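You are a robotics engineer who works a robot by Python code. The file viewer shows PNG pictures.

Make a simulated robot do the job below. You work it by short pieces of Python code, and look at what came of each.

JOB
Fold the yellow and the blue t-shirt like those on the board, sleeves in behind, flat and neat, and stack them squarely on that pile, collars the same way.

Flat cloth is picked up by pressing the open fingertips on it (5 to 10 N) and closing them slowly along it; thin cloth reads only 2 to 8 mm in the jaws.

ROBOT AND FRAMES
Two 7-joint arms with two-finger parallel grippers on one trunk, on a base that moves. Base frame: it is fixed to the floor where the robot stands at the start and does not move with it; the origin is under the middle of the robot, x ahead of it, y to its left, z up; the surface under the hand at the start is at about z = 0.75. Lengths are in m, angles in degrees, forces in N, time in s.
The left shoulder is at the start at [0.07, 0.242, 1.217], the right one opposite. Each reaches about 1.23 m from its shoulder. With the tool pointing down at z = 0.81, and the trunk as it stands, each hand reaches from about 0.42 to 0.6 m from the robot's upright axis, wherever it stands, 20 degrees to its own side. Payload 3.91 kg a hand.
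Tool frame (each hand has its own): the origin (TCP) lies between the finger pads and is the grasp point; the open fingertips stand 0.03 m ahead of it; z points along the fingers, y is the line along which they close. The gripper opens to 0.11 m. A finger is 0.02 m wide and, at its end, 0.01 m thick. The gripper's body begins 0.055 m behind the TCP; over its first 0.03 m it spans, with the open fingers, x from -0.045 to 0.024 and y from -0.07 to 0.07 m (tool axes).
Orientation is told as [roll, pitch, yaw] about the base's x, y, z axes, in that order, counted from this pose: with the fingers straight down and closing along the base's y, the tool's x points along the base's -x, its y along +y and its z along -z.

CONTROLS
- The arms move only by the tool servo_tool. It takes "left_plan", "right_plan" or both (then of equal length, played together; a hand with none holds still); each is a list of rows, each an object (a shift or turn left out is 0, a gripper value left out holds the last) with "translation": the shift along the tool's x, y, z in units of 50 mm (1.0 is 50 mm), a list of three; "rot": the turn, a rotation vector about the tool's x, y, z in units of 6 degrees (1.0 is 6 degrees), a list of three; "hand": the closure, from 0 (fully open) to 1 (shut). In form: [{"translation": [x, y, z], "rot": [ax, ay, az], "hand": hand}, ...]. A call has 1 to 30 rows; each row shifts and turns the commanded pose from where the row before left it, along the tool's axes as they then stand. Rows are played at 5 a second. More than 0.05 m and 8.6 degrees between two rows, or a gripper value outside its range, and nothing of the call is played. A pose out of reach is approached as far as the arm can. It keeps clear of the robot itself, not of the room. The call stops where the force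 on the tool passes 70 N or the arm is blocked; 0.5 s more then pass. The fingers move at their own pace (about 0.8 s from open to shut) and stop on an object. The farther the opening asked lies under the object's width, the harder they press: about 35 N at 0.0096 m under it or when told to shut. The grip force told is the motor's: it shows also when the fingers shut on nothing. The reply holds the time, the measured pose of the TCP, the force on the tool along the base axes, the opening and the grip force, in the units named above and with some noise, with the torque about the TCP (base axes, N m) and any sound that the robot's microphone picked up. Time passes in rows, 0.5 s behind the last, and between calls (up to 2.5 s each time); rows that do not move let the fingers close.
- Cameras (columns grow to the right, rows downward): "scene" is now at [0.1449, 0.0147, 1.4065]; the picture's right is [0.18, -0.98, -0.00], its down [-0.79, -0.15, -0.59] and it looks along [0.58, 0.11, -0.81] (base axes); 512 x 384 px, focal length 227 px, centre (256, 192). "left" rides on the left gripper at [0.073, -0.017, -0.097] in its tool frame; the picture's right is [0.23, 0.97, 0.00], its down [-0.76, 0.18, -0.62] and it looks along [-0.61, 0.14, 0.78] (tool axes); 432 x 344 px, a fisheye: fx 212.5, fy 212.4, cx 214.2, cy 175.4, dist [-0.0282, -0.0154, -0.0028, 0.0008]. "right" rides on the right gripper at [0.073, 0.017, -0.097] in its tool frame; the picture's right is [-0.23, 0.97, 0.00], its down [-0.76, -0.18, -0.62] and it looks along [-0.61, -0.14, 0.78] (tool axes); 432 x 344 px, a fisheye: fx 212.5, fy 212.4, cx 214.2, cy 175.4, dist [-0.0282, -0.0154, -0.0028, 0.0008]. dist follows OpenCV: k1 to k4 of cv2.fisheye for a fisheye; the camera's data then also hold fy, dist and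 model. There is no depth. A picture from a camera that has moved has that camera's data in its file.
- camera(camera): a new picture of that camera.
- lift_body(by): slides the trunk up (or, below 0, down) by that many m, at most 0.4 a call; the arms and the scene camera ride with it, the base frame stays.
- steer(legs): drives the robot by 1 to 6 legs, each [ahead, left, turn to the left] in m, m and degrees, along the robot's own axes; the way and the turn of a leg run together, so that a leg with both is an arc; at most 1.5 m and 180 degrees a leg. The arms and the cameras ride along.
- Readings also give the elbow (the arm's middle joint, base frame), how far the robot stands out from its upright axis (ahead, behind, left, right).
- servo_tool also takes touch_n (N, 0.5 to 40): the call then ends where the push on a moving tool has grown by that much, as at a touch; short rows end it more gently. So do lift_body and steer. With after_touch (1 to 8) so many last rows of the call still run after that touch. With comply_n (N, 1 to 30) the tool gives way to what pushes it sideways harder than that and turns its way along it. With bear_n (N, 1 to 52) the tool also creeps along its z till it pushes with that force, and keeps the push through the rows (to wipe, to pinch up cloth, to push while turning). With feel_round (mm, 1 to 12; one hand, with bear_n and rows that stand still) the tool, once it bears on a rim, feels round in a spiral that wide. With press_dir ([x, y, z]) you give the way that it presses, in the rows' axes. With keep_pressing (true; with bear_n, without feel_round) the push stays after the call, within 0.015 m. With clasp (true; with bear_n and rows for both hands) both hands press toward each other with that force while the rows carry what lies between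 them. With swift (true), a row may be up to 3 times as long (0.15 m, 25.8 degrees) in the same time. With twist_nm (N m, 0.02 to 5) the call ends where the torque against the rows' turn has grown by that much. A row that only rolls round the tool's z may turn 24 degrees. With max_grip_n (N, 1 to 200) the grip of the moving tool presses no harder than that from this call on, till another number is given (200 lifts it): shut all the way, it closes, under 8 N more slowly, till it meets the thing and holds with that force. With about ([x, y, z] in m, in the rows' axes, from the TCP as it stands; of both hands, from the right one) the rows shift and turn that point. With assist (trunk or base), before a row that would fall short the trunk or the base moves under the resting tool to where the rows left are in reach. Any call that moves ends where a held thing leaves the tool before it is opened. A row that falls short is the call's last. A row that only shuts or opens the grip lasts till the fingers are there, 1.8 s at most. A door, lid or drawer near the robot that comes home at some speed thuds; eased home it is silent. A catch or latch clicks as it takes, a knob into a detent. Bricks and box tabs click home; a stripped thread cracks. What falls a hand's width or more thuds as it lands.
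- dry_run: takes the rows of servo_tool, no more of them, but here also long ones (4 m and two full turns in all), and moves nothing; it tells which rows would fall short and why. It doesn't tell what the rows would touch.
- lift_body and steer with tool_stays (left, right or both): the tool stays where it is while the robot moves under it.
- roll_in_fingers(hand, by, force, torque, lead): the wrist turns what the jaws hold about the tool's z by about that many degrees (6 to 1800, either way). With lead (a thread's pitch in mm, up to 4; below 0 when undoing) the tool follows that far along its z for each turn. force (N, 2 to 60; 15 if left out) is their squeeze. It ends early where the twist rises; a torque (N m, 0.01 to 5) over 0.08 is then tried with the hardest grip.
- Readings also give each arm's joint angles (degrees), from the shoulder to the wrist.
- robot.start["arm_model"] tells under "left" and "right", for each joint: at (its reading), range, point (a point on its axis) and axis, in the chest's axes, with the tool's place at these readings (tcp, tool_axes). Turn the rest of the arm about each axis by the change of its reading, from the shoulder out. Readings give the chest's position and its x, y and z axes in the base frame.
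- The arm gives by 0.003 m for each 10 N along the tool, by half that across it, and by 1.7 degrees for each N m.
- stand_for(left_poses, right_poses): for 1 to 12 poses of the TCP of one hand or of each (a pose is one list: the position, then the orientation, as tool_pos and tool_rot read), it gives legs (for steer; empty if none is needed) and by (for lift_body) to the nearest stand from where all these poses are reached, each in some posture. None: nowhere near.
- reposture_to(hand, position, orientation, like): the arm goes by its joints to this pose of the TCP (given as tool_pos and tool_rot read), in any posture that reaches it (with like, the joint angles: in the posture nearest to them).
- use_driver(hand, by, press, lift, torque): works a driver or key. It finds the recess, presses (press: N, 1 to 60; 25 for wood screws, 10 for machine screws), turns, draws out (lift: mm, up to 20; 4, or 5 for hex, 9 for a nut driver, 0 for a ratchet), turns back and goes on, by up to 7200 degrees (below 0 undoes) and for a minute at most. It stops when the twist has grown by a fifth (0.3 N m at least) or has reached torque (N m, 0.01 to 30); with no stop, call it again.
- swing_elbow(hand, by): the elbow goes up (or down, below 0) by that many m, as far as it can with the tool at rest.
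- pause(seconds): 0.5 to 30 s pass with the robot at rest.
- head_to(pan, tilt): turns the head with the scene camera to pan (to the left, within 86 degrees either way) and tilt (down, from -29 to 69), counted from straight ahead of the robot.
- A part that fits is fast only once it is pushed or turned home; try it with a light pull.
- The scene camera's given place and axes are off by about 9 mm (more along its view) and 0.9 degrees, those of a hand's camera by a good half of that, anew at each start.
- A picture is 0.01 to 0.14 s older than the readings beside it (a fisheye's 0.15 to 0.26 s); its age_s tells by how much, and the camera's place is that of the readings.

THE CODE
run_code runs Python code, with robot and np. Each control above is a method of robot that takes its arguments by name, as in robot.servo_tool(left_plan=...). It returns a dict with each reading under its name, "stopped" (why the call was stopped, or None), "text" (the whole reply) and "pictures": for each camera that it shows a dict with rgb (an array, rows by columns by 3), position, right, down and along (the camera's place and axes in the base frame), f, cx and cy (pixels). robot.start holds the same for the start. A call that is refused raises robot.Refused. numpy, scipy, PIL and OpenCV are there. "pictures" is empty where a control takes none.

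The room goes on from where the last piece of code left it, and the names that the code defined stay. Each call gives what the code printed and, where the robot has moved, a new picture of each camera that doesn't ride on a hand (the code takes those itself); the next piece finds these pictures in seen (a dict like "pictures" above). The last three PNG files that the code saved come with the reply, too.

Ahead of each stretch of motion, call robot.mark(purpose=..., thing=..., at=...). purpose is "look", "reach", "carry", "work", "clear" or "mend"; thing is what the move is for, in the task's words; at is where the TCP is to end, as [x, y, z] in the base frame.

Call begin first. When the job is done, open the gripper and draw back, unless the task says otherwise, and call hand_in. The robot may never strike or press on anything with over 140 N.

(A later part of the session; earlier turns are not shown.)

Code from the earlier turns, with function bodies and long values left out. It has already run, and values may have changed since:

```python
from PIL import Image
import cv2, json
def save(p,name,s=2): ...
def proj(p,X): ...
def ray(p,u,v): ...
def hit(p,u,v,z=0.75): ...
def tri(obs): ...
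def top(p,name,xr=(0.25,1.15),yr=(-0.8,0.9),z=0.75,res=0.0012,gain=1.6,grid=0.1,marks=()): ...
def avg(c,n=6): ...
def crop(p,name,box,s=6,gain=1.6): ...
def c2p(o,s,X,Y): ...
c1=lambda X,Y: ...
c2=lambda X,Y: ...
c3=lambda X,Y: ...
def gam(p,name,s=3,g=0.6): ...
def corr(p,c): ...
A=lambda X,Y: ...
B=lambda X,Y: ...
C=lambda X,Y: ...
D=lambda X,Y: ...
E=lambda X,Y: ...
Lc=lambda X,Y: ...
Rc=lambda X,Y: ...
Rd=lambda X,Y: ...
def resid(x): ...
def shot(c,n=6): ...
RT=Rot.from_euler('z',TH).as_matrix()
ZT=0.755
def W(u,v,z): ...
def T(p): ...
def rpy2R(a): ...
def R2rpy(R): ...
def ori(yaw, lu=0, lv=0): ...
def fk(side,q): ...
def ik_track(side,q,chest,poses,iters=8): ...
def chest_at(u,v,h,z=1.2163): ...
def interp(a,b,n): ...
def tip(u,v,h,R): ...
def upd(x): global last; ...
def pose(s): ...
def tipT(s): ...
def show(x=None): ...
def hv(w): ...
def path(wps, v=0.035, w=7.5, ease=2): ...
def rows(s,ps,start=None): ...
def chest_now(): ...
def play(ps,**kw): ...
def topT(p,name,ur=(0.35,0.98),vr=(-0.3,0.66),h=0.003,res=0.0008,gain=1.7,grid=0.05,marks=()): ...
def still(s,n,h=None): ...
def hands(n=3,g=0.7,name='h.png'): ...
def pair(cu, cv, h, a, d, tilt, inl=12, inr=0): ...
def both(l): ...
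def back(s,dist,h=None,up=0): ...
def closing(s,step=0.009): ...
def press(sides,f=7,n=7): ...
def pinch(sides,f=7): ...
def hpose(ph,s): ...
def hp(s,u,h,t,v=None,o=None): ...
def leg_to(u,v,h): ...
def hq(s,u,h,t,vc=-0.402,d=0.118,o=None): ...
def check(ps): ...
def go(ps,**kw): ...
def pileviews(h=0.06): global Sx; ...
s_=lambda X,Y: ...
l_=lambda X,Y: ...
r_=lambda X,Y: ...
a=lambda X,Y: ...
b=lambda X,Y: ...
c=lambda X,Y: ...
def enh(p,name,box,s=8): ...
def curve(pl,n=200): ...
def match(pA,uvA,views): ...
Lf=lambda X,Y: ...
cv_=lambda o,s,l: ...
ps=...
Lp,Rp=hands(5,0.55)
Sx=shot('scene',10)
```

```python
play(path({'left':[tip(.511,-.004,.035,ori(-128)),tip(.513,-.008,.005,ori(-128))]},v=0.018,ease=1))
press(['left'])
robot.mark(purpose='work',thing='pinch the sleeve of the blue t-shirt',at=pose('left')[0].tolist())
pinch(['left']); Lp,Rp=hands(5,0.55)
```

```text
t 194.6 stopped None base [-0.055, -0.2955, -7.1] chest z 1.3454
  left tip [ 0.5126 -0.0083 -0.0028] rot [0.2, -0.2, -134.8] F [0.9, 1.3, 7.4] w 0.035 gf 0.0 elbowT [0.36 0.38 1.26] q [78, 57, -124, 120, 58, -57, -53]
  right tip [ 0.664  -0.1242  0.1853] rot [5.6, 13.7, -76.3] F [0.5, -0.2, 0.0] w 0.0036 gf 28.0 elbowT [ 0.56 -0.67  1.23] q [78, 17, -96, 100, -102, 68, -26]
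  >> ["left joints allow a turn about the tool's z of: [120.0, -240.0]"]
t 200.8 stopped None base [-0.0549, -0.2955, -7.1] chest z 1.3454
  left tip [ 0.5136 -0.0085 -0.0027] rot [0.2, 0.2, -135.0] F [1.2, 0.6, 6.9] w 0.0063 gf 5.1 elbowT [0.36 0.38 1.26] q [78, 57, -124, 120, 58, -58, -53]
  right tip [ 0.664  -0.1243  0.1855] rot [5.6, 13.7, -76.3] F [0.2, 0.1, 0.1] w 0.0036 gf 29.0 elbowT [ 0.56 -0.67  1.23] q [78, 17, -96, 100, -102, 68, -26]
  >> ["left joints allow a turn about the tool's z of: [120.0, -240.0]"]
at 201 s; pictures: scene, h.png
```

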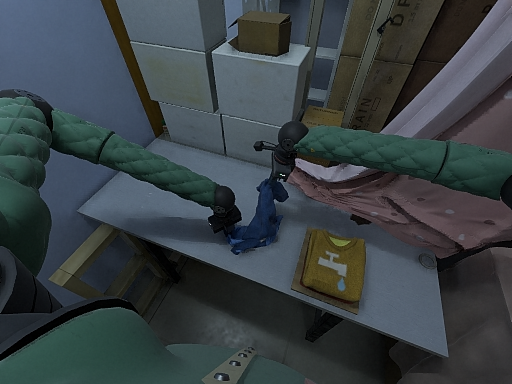

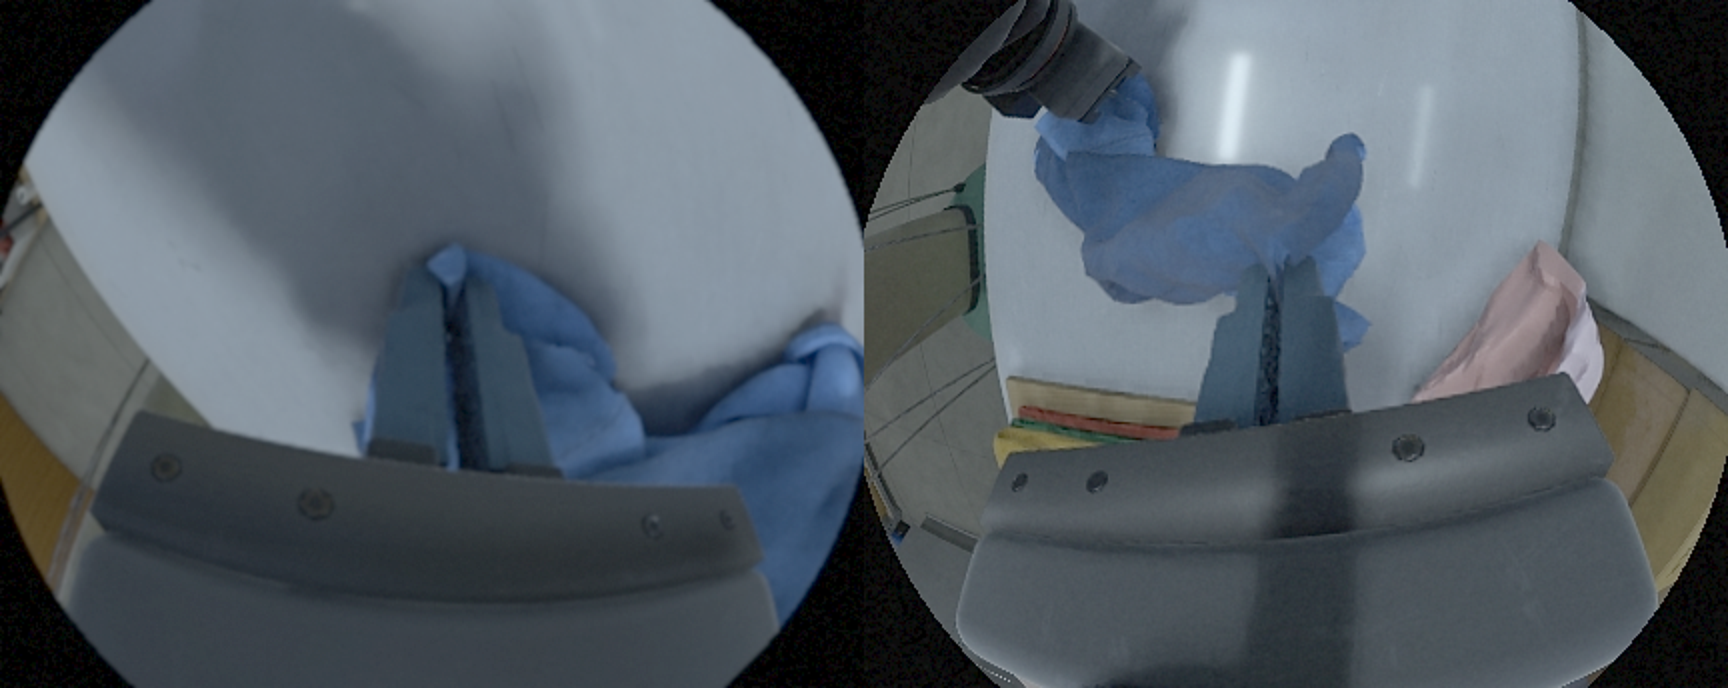

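```python
robot.mark(purpose='work',thing='lift the blue t-shirt by one side so that it hangs open',at=W(0.53,0.08,1.31).tolist())
ps=path({'left':[tip(.50,.005,.17,ori(-100,0,-3)),tip(.51,.04,.37,ori(-55,0,-10)),tip(.53,.08,.535,ori(-10,0,-15))],
 'right':[tip(.70,-.09,.23,ori(-78,0,-20)),tip(.755,-.01,.35,ori(-86,0,-28)),tip(.80,.07,.47,ori(-90,0,-35))]},v=0.03)
go(ps); upd(robot.head_to(pan=30,tilt=38)); Lp,Rp=hands(5,0.55)
Sx=shot('scene',10); gam(Sx,'c3.png',3,0.55)
```

```text
left 21 rows; elbow min [0.26 0.38 1.26] max [0.37 0.44 1.44] q [ 116.   69.  -99.  130.   99. -109.   49.] err 0.0001
right 21 rows; elbow min [ 0.56 -0.67  1.23] max [ 0.59 -0.5   1.32] q [ 86.  -0. -77.  70. -85.  68. -22.] err 0.0002
every row is in reach
t 206.1 stopped None base [-0.0549, -0.2955, -7.1] chest z 1.345
  left tip [0.5323 0.0802 0.5319] rot [14.8, 3.0, -16.6] F [0.2, 0.2, 0.4] w 0.0026 gf 34.8 elbowT [0.26 0.44 1.44] q [116, 70, -98, 131, 100, -110, 50]
  right tip [0.8013 0.0686 0.4703] rot [-0.5, 35.3, -97.3] F [-0.1, -0.2, -0.1] w 0.0036 gf 28.3 elbowT [ 0.59 -0.51  1.32] q [86, 1, -77, 73, -86, 68, -21]
  >> ["left joints allow a turn about the tool's z of: [220.0, -120.0]", "right joints allow a turn about the tool's z of: [190.0, -150.0]"]
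at 207 s; pictures: scene, h.png, c3.png
```

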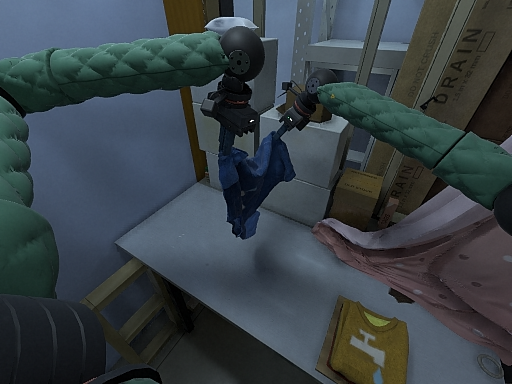

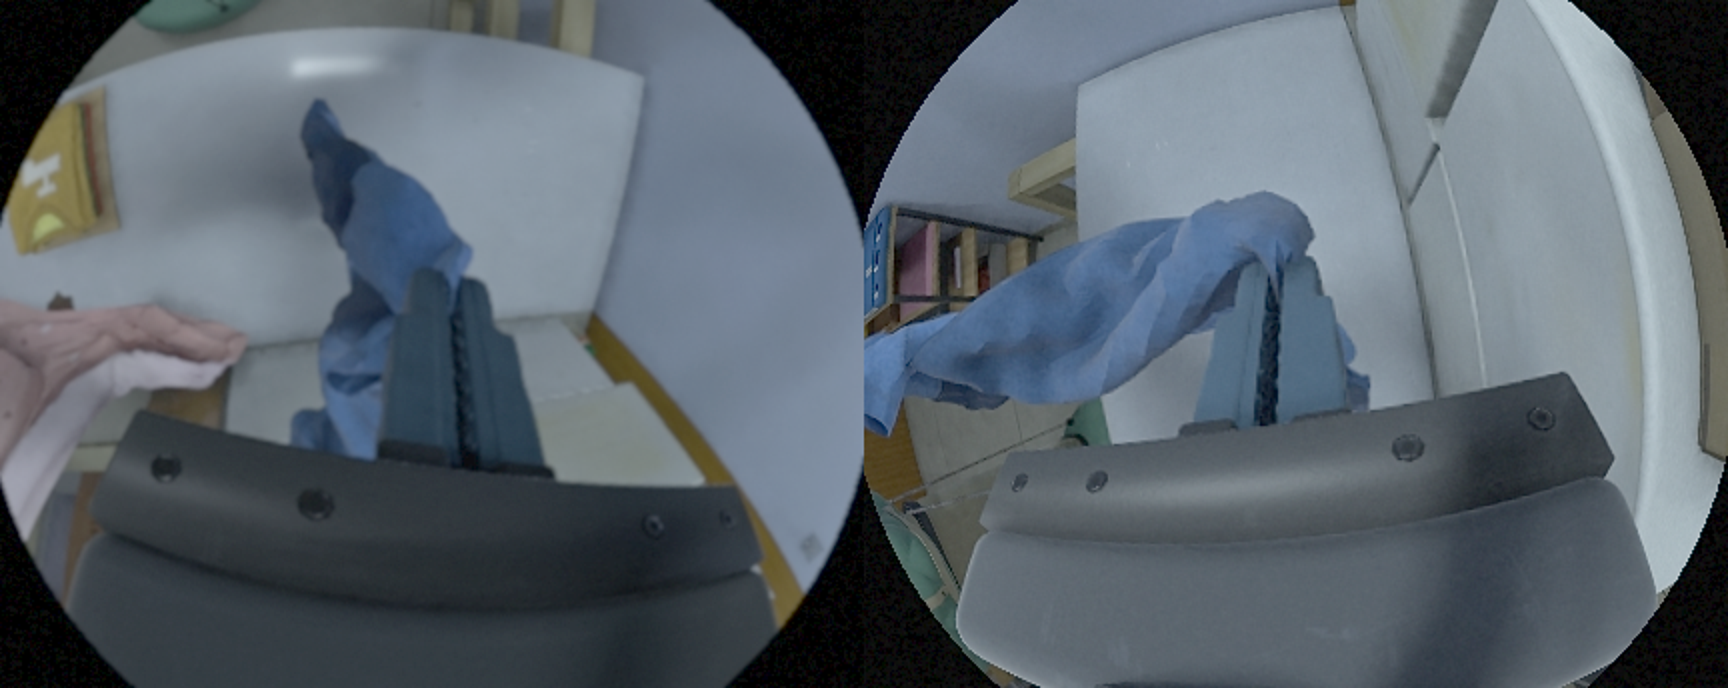

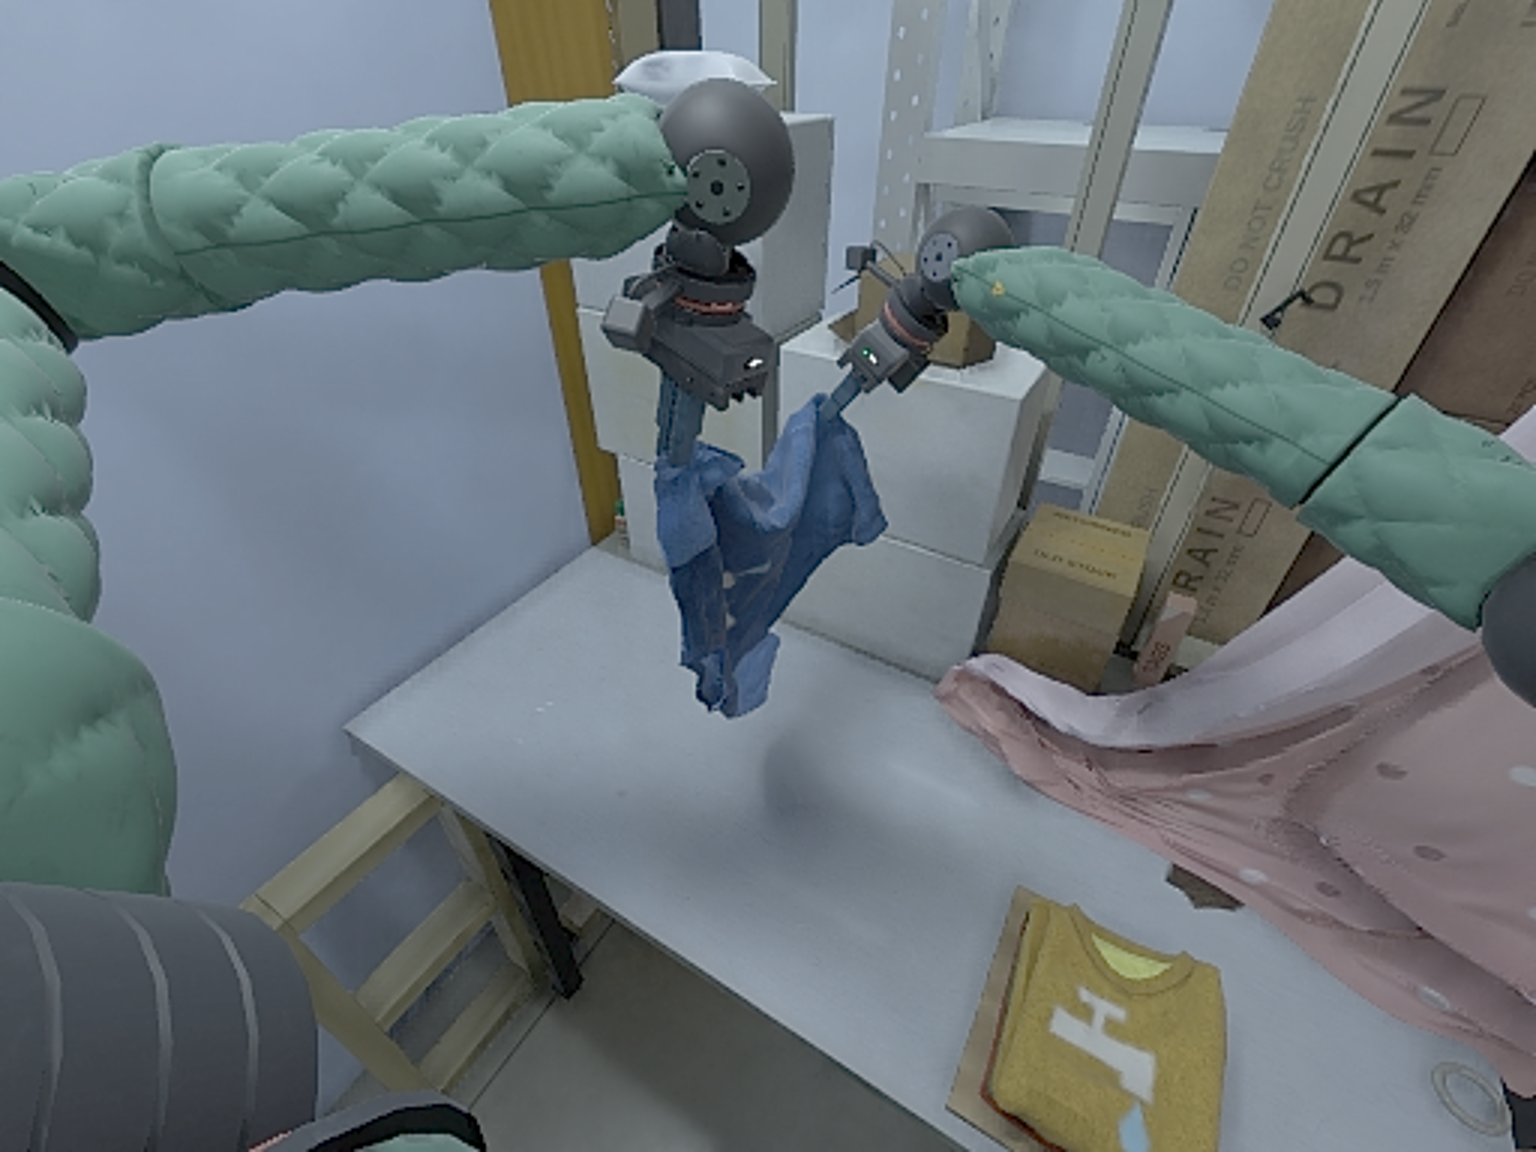

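```python
Sx=shot('scene',24); Lp=shot('left',10); Rp=shot('right',10)
def enh(p,name,box,s=8,g=2.0,k=1.2):
    im=np.asarray(p['rgb']).astype(np.float32)[box[1]:box[3],box[0]:box[2]]
    im=cv2.resize(im,None,fx=s,fy=s,interpolation=cv2.INTER_CUBIC)
    bl=cv2.GaussianBlur(im,(0,0),3*s); im=np.clip((im+k*(im-bl))*g,0,255)
    Image.fromarray(im.astype(np.uint8)).save(name)
enh(Sx,'c1.png',(205,120,310,250),9,3.2,0.8); enh(Lp,'c2.png',(130,40,250,240),5,2.4,0.8); enh(Rp,'c3.png',(0,80,270,230),5,1.6,0.8)
```

```text
at 207 s; pictures: c1.png, c2.png, c3.png
```

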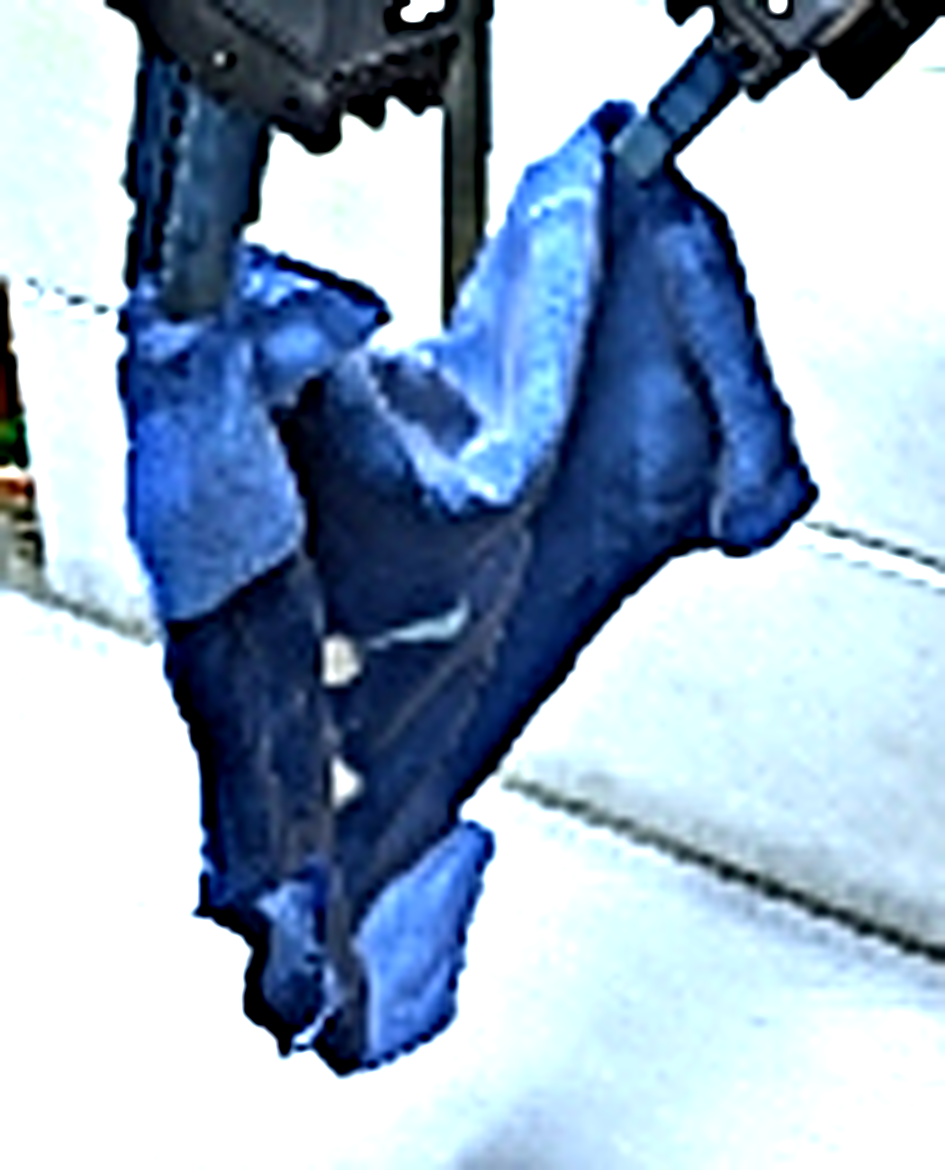

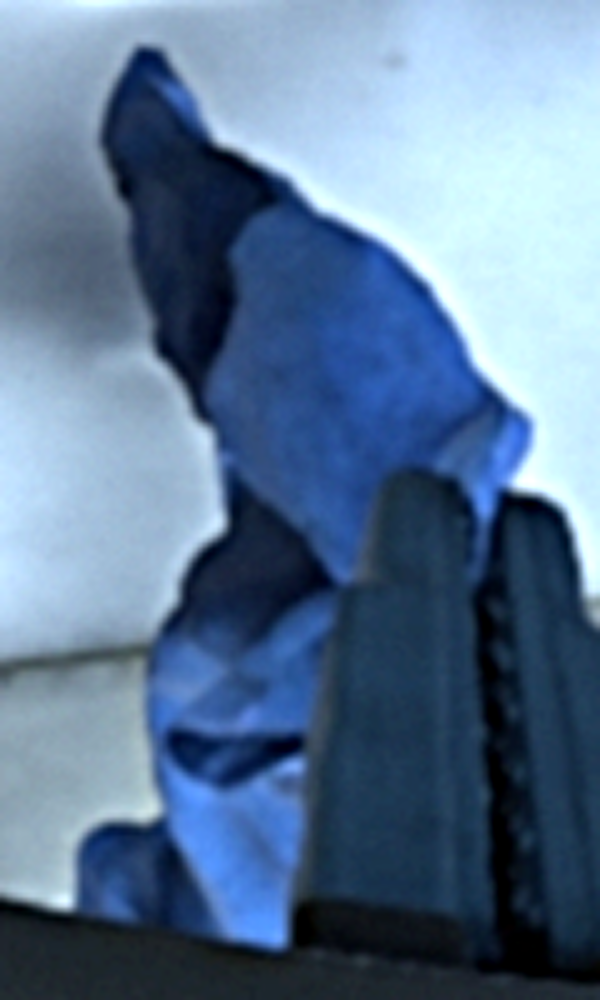

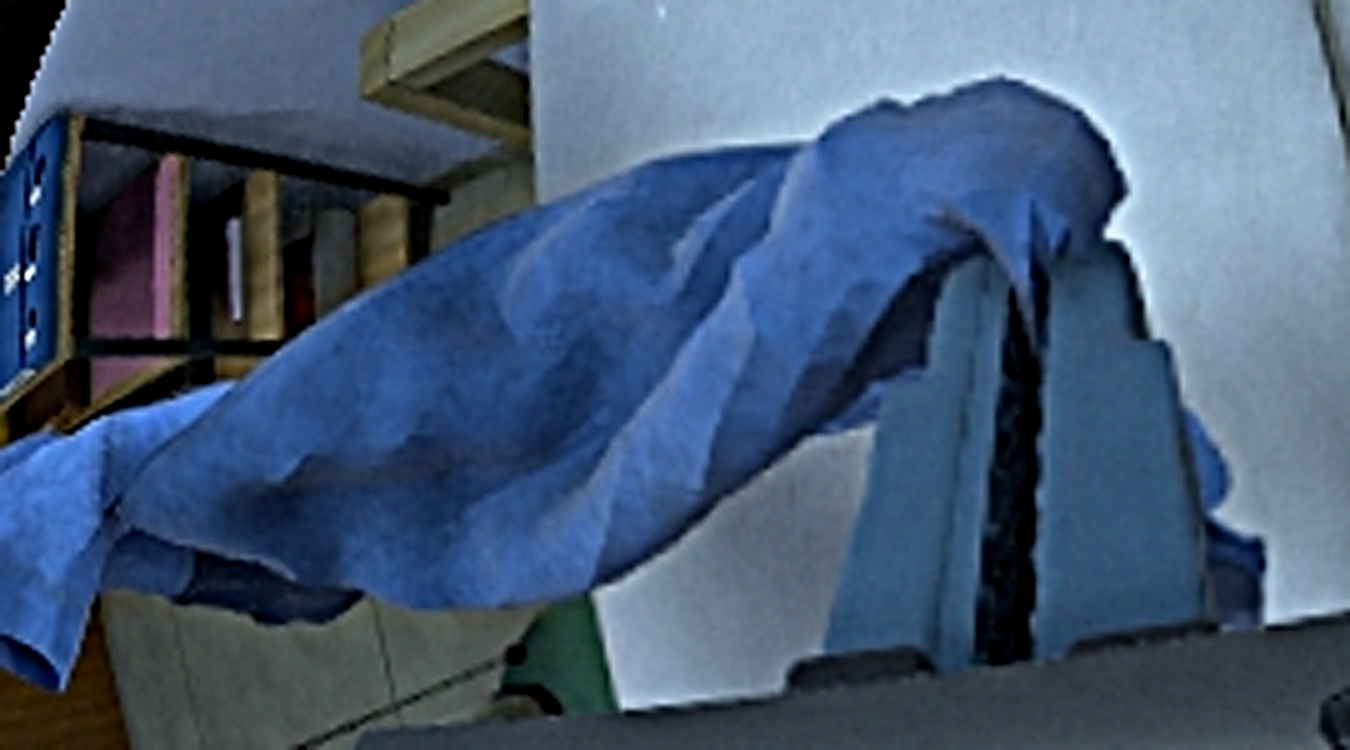

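```python
robot.mark(purpose='work',thing='shake the blue t-shirt open',at=W(0.52,0.08,1.31).tolist())
RLb=ori(-10,0,-15); RRb=ori(-90,0,-35)
go(path({'left':[tip(.52,.08,.535,RLb)],'right':[tip(.812,.07,.46,RRb)]},v=0.015,ease=1))
def shake(offs):
    ps={}
    for s in ('left','right'):
        p,R=pose(s); ps[s]=[(p+RT@np.array(o),R,1.0) for o in offs]
    x=upd(robot.servo_tool(**{s+'_plan':rows(s,o) for s,o in ps.items()},swift=True)); show(); return x
shake([(0,0,.06),(0,0,.06),(0,0,-.08),(0,0,.06),(0,0,-.08),(0,0,.06),(0,0,-.08),(0,0,0),(0,0,0)])
Sx=shot('scene',16); enh(Sx,'c1.png',(195,120,315,280),7,3.0,0.6); Lp,Rp=hands(5,0.55)
```

```text
left 2 rows; elbow min [0.26 0.44 1.43] max [0.26 0.44 1.44] q [ 116.   70.  -98.  131.  100. -110.   50.] err 0.0001
right 2 rows; elbow min [ 0.59 -0.5   1.31] max [ 0.59 -0.5   1.31] q [ 85.  -0. -77.  69. -85.  68. -24.] err 0.0001
every row is in reach
t 208.9 stopped None base [-0.0549, -0.2955, -7.1] chest z 1.345
  left tip [0.5193 0.0802 0.535 ] rot [14.7, 2.4, -16.7] F [0.3, 0.2, -0.2] w 0.0026 gf 35.1 elbowT [0.25 0.44 1.44] q [118, 70, -98, 133, 101, -110, 51]
  right tip [0.8111 0.0707 0.4603] rot [-0.2, 34.8, -97.1] F [-0.1, -0.4, 0.0] w 0.0036 gf 28.8 elbowT [ 0.59 -0.51  1.32] q [86, 0, -77, 71, -86, 68, -22]
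  >> ["left joints allow a turn about the tool's z of: [220.0, -120.0]", "right joints allow a turn about the tool's z of: [200.0, -140.0]"]
t 212.1 stopped None base [-0.0549, -0.2955, -7.1] chest z 1.3446
  left tip [0.5183 0.079  0.5362] rot [14.7, 2.4, -16.7] F [0.1, 0.2, 0.0] w 0.0026 gf 34.9 elbowT [0.25 0.44 1.44] q [117, 70, -98, 133, 101, -110, 51]
  right tip [0.8106 0.0696 0.4616] rot [0.2, 34.8, -96.9] F [-0.3, 0.0, 0.1] w 0.0036 gf 28.4 elbowT [ 0.59 -0.51  1.32] q [86, 0, -77, 71, -86, 68, -22]
  >> ["left joints allow a turn about the tool's z of: [220.0, -120.0]", "right joints allow a turn about the tool's z of: [200.0, -140.0]"]
at 214 s; pictures: scene, c1.png, h.png
```

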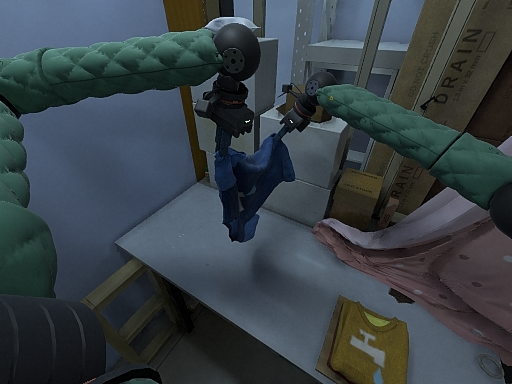

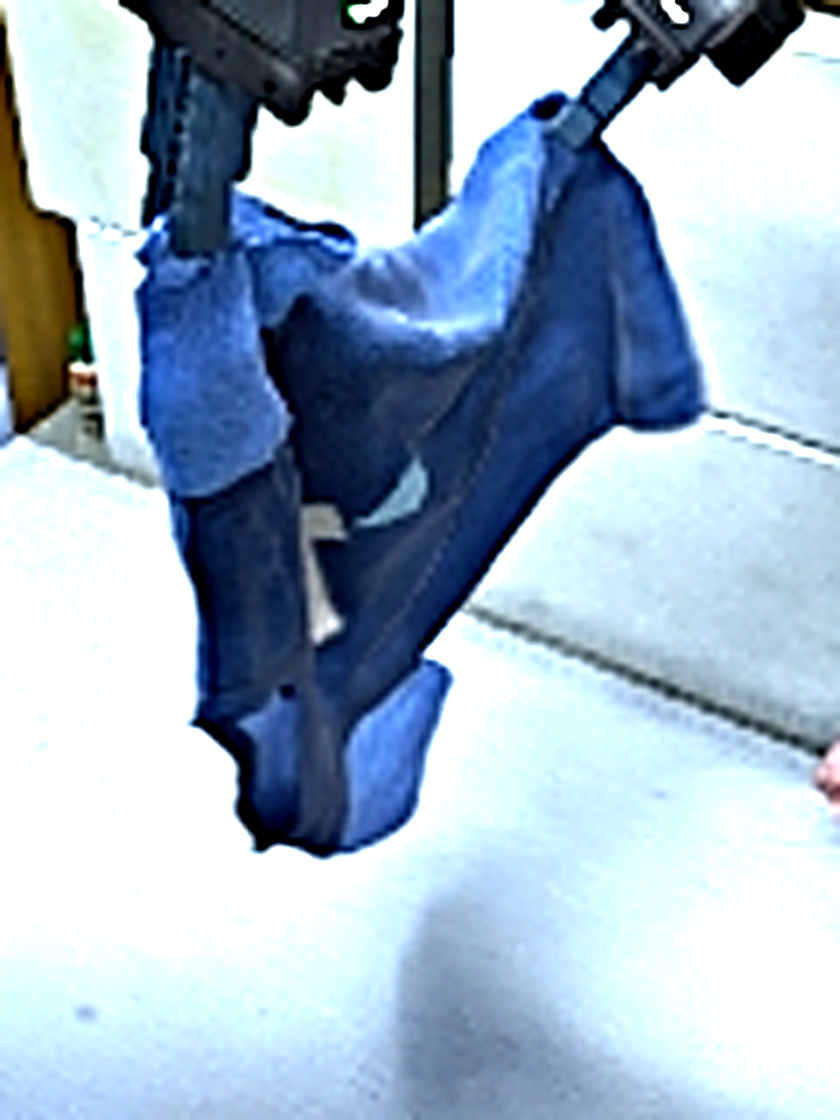

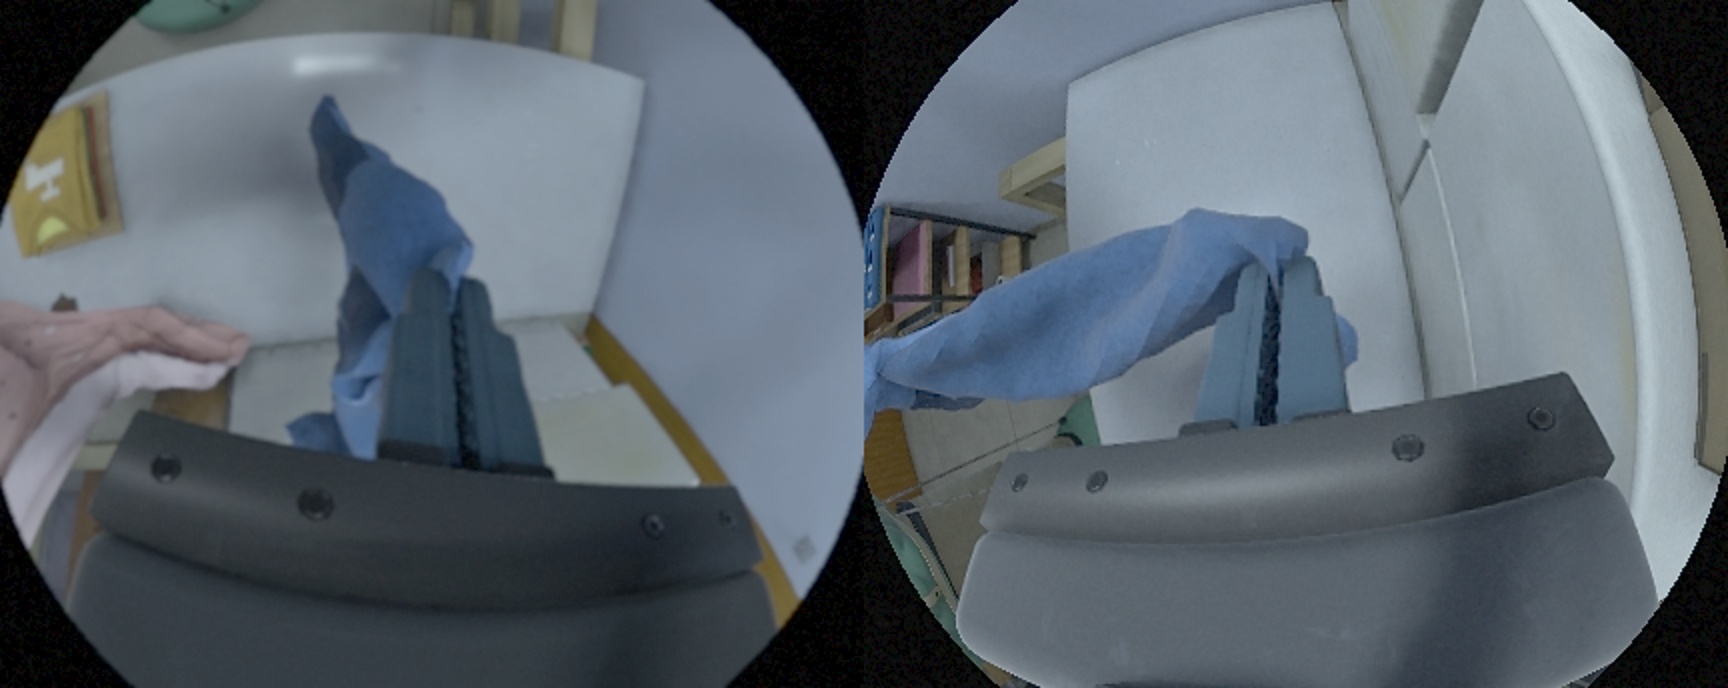

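```python
Sx=shot('scene',30); Lp=shot('left',10); Rp=shot('right',10)
s_=lambda X,Y:(Sx,*c2p((195,120),7,X,Y)); l_=lambda X,Y:(Lp,*c2p((0,0),2,X,Y)); r_=lambda X,Y:(Rp,*c2p((0,0),2,X-864,Y))
for n,o in [('lump',[s_(703,410),l_(289,427)]),('collar',[s_(195,720),l_(330,97)]),('shseam',[s_(175,495),l_(372,163)]),('pitTop',[s_(300,298),l_(392,318)])]:
    X,e=tri(o); print(n,(T(X)-[0,0,ZT]).round(3),e)
def onplane(p,u,v,vv):
    w=T(ray(p,u,v)); o=T(p['position']); return (o+w*(vv-o[1])/w[1]-[0,0,ZT]).round(3)
for n,x in [('pitLow',(420,655)),('lumpIn',(615,425)),('cuffLow',(452,675)),('bottom',(325,855)),('collar2',(258,850)),('tipR',(575,135))]:
    print(n,[onplane(*s_(*x),vv) for vv in (0.03,0.06,0.09)])
gam(Sx,'c1.png',1,0.5)
im=(255*(Sx['rgb'][120:200,245:310]/255.)**0.5).astype(np.uint8); Image.fromarray(im).resize((65*14,80*14),Image.BICUBIC).save('c1.png')
enh(Rp,'c2.png',(140,90,270,220),8,1.5,0.6)
```

```text
lump [ 0.807 -0.017  0.327] [array([-0.4,  0.5]), array([-0.1,  1. ])]
collar [0.463 0.052 0.362] [array([-0., -0.]), array([-0.,  0.])]
shseam [0.492 0.071 0.446] [array([ 0.9, -0.2]), array([ 1.6, -1.6])]
pitTop [0.563 0.069 0.492] [array([-1.8,  0.9]), array([-2.9,  4.8])]
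pitLow [array([0.596, 0.03 , 0.3  ]), array([0.647, 0.06 , 0.245]), array([0.697, 0.09 , 0.189])]
lumpIn [array([0.806, 0.03 , 0.303]), array([0.879, 0.06 , 0.248]), array([0.953, 0.09 , 0.193])]
cuffLow [array([0.627, 0.03 , 0.262]), array([0.681, 0.06 , 0.202]), array([0.734, 0.09 , 0.142])]
bottom [array([0.513, 0.03 , 0.245]), array([0.554, 0.06 , 0.183]), array([0.596, 0.09 , 0.122])]
collar2 [array([0.467, 0.03 , 0.296]), array([0.503, 0.06 , 0.24 ]), array([0.539, 0.09 , 0.184])]
tipR [array([0.729, 0.03 , 0.505]), array([0.794, 0.06 , 0.472]), array([0.859, 0.09 , 0.439])]
at 214 s; pictures: c1.png, c2.png
```

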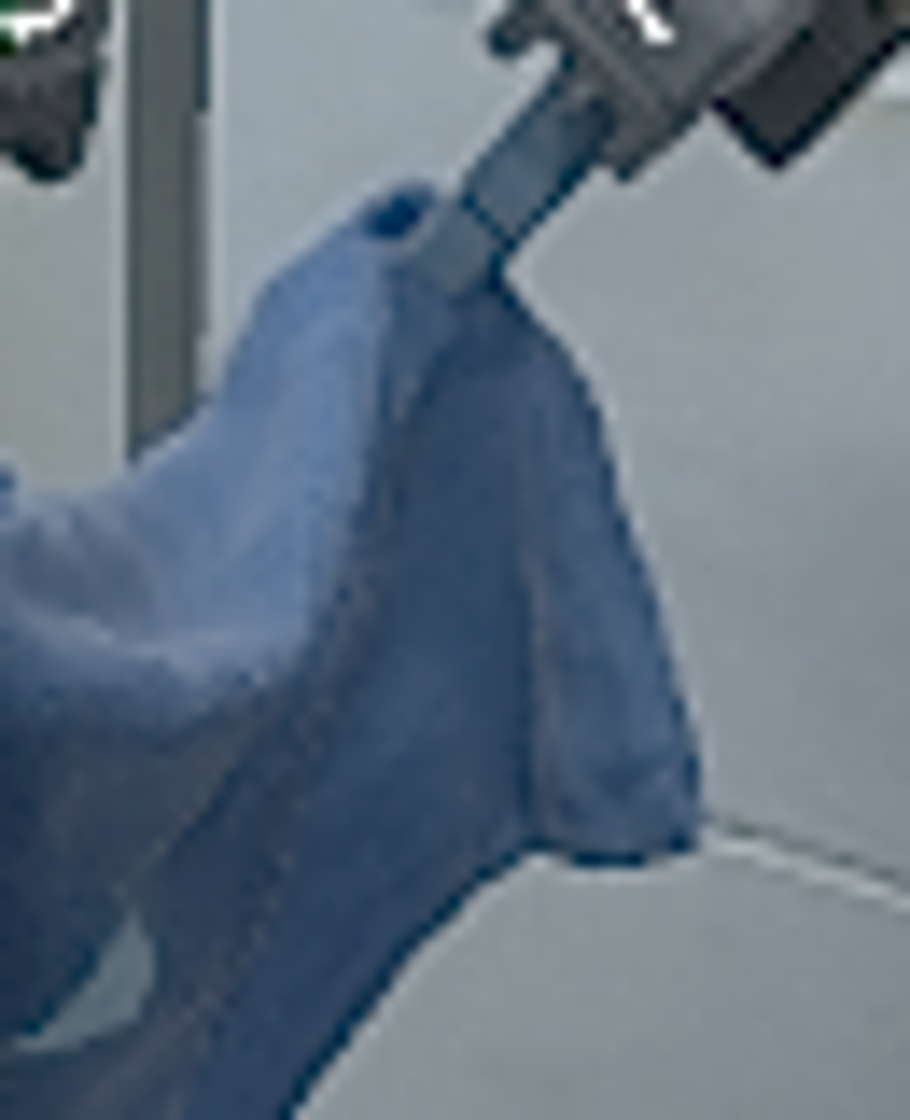

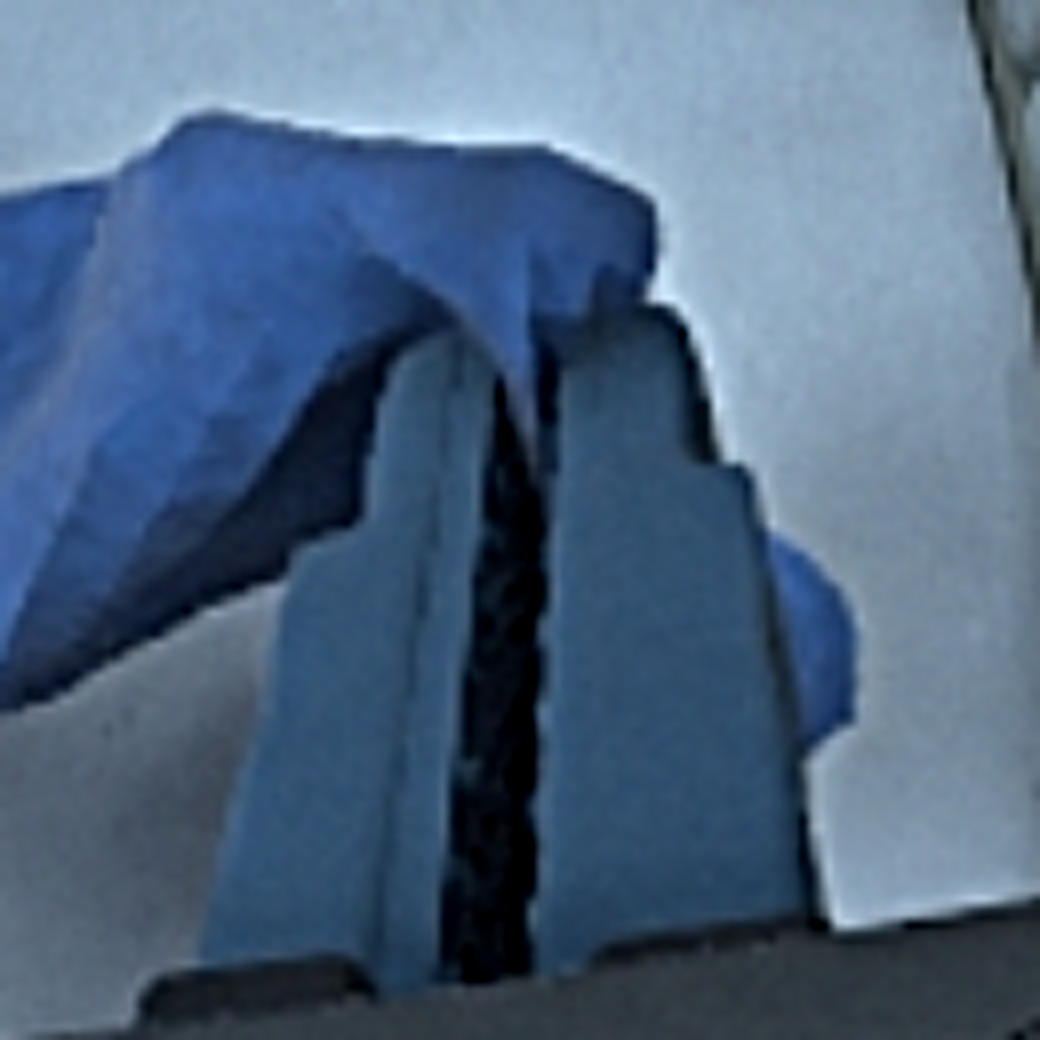

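```python
robot.mark(purpose='mend',thing='free the second hem corner of the blue t-shirt',at=W(0.80,0.0,1.2).tolist())
o=hv(0.07); p,R=pose('right')
play({'right':[(p,R,o),(p-0.015*R[:,2],R,o),(p-0.035*R[:,2],R,o)]}); show()
upd(robot.pause(seconds=1.5))
Sx=shot('scene',16); enh(Sx,'c1.png',(185,120,315,300),6,3.0,0.6); Lp,Rp=hands(5,0.55)
```

```text
t 215.8 stopped None base [-0.0549, -0.2955, -7.1] chest z 1.3446
  left tip [0.5185 0.0789 0.5359] rot [14.7, 2.4, -16.7] F [0.1, 0.5, -0.6] w 0.0026 gf 34.9 elbowT [0.25 0.44 1.44] q [117, 70, -98, 133, 101, -110, 51]
  right tip [0.8122 0.0492 0.4893] rot [0.5, 34.8, -96.6] F [0.2, -0.3, 0.2] w 0.07 gf 0.0 elbowT [ 0.59 -0.53  1.33] q [88, 2, -76, 73, -85, 69, -22]
  >> ["right joints allow a turn about the tool's z of: [200.0, -140.0]"]
at 219 s; pictures: scene, c1.png, h.png
```

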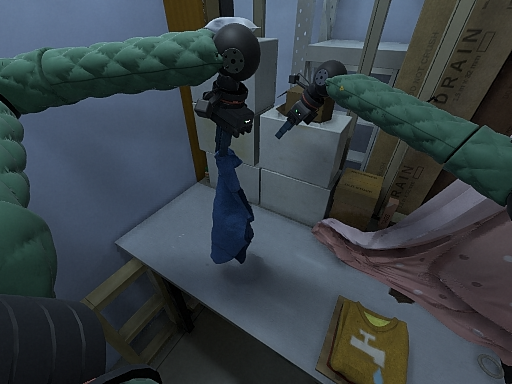

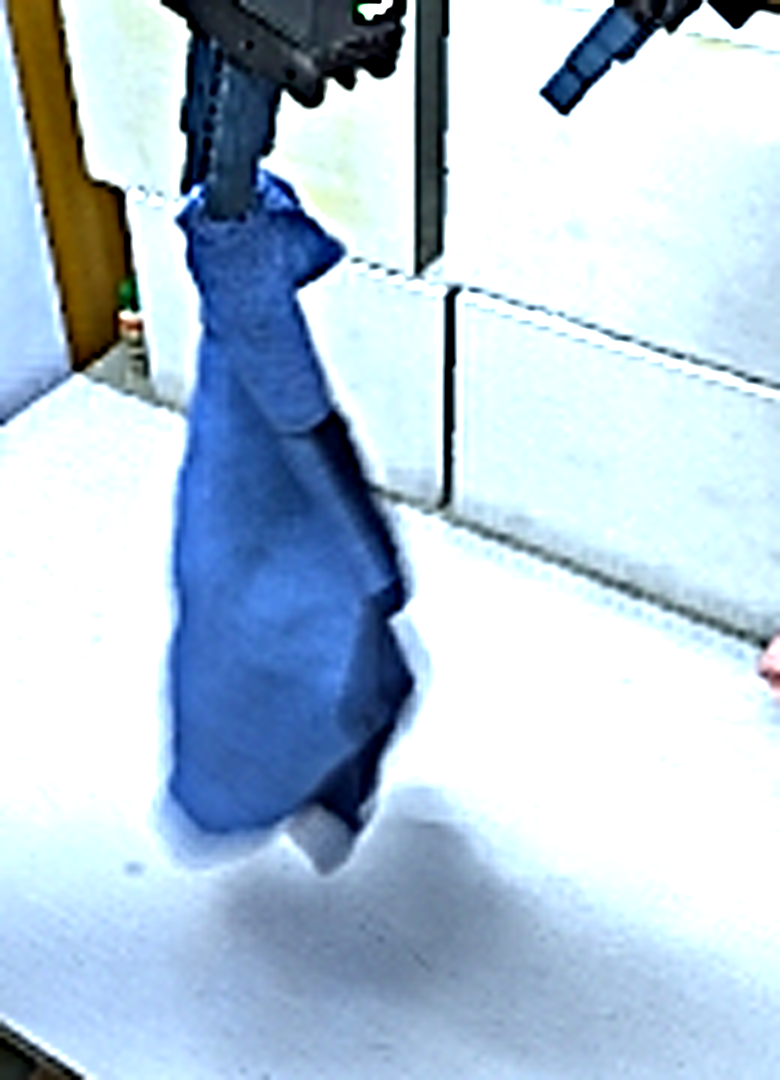

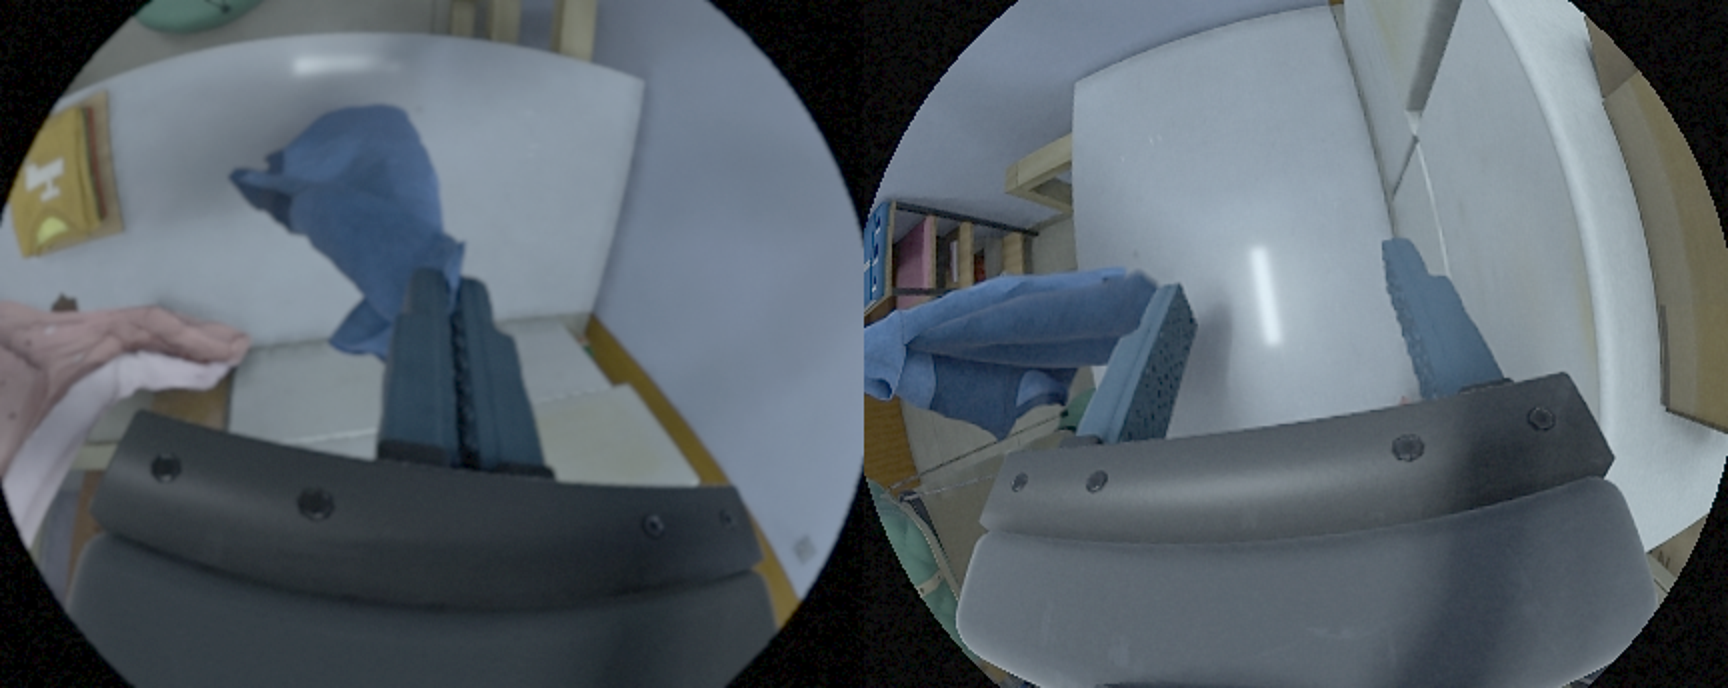

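```python
upd(robot.pause(seconds=3))
Sx=shot('scene',20); Lp=shot('left',10); Rp=shot('right',10)
def gcrop(p,name,box,s,g=0.5,gain=1.3):
    im=np.clip(255*gain*(p['rgb'][box[1]:box[3],box[0]:box[2]]/255.)**g,0,255).astype(np.uint8); Image.fromarray(im).resize((im.shape[1]*s,im.shape[0]*s),Image.BICUBIC).save(name)
gcrop(Sx,'c1.png',(190,140,280,280),8,0.6,1.7); gcrop(Lp,'c2.png',(100,35,250,195),6,0.8,1.9); gcrop(Rp,'c3.png',(0,110,190,240),7,0.9,1.7)
```

```text
at 224 s; pictures: scene, c1.png, c2.png, c3.png
```

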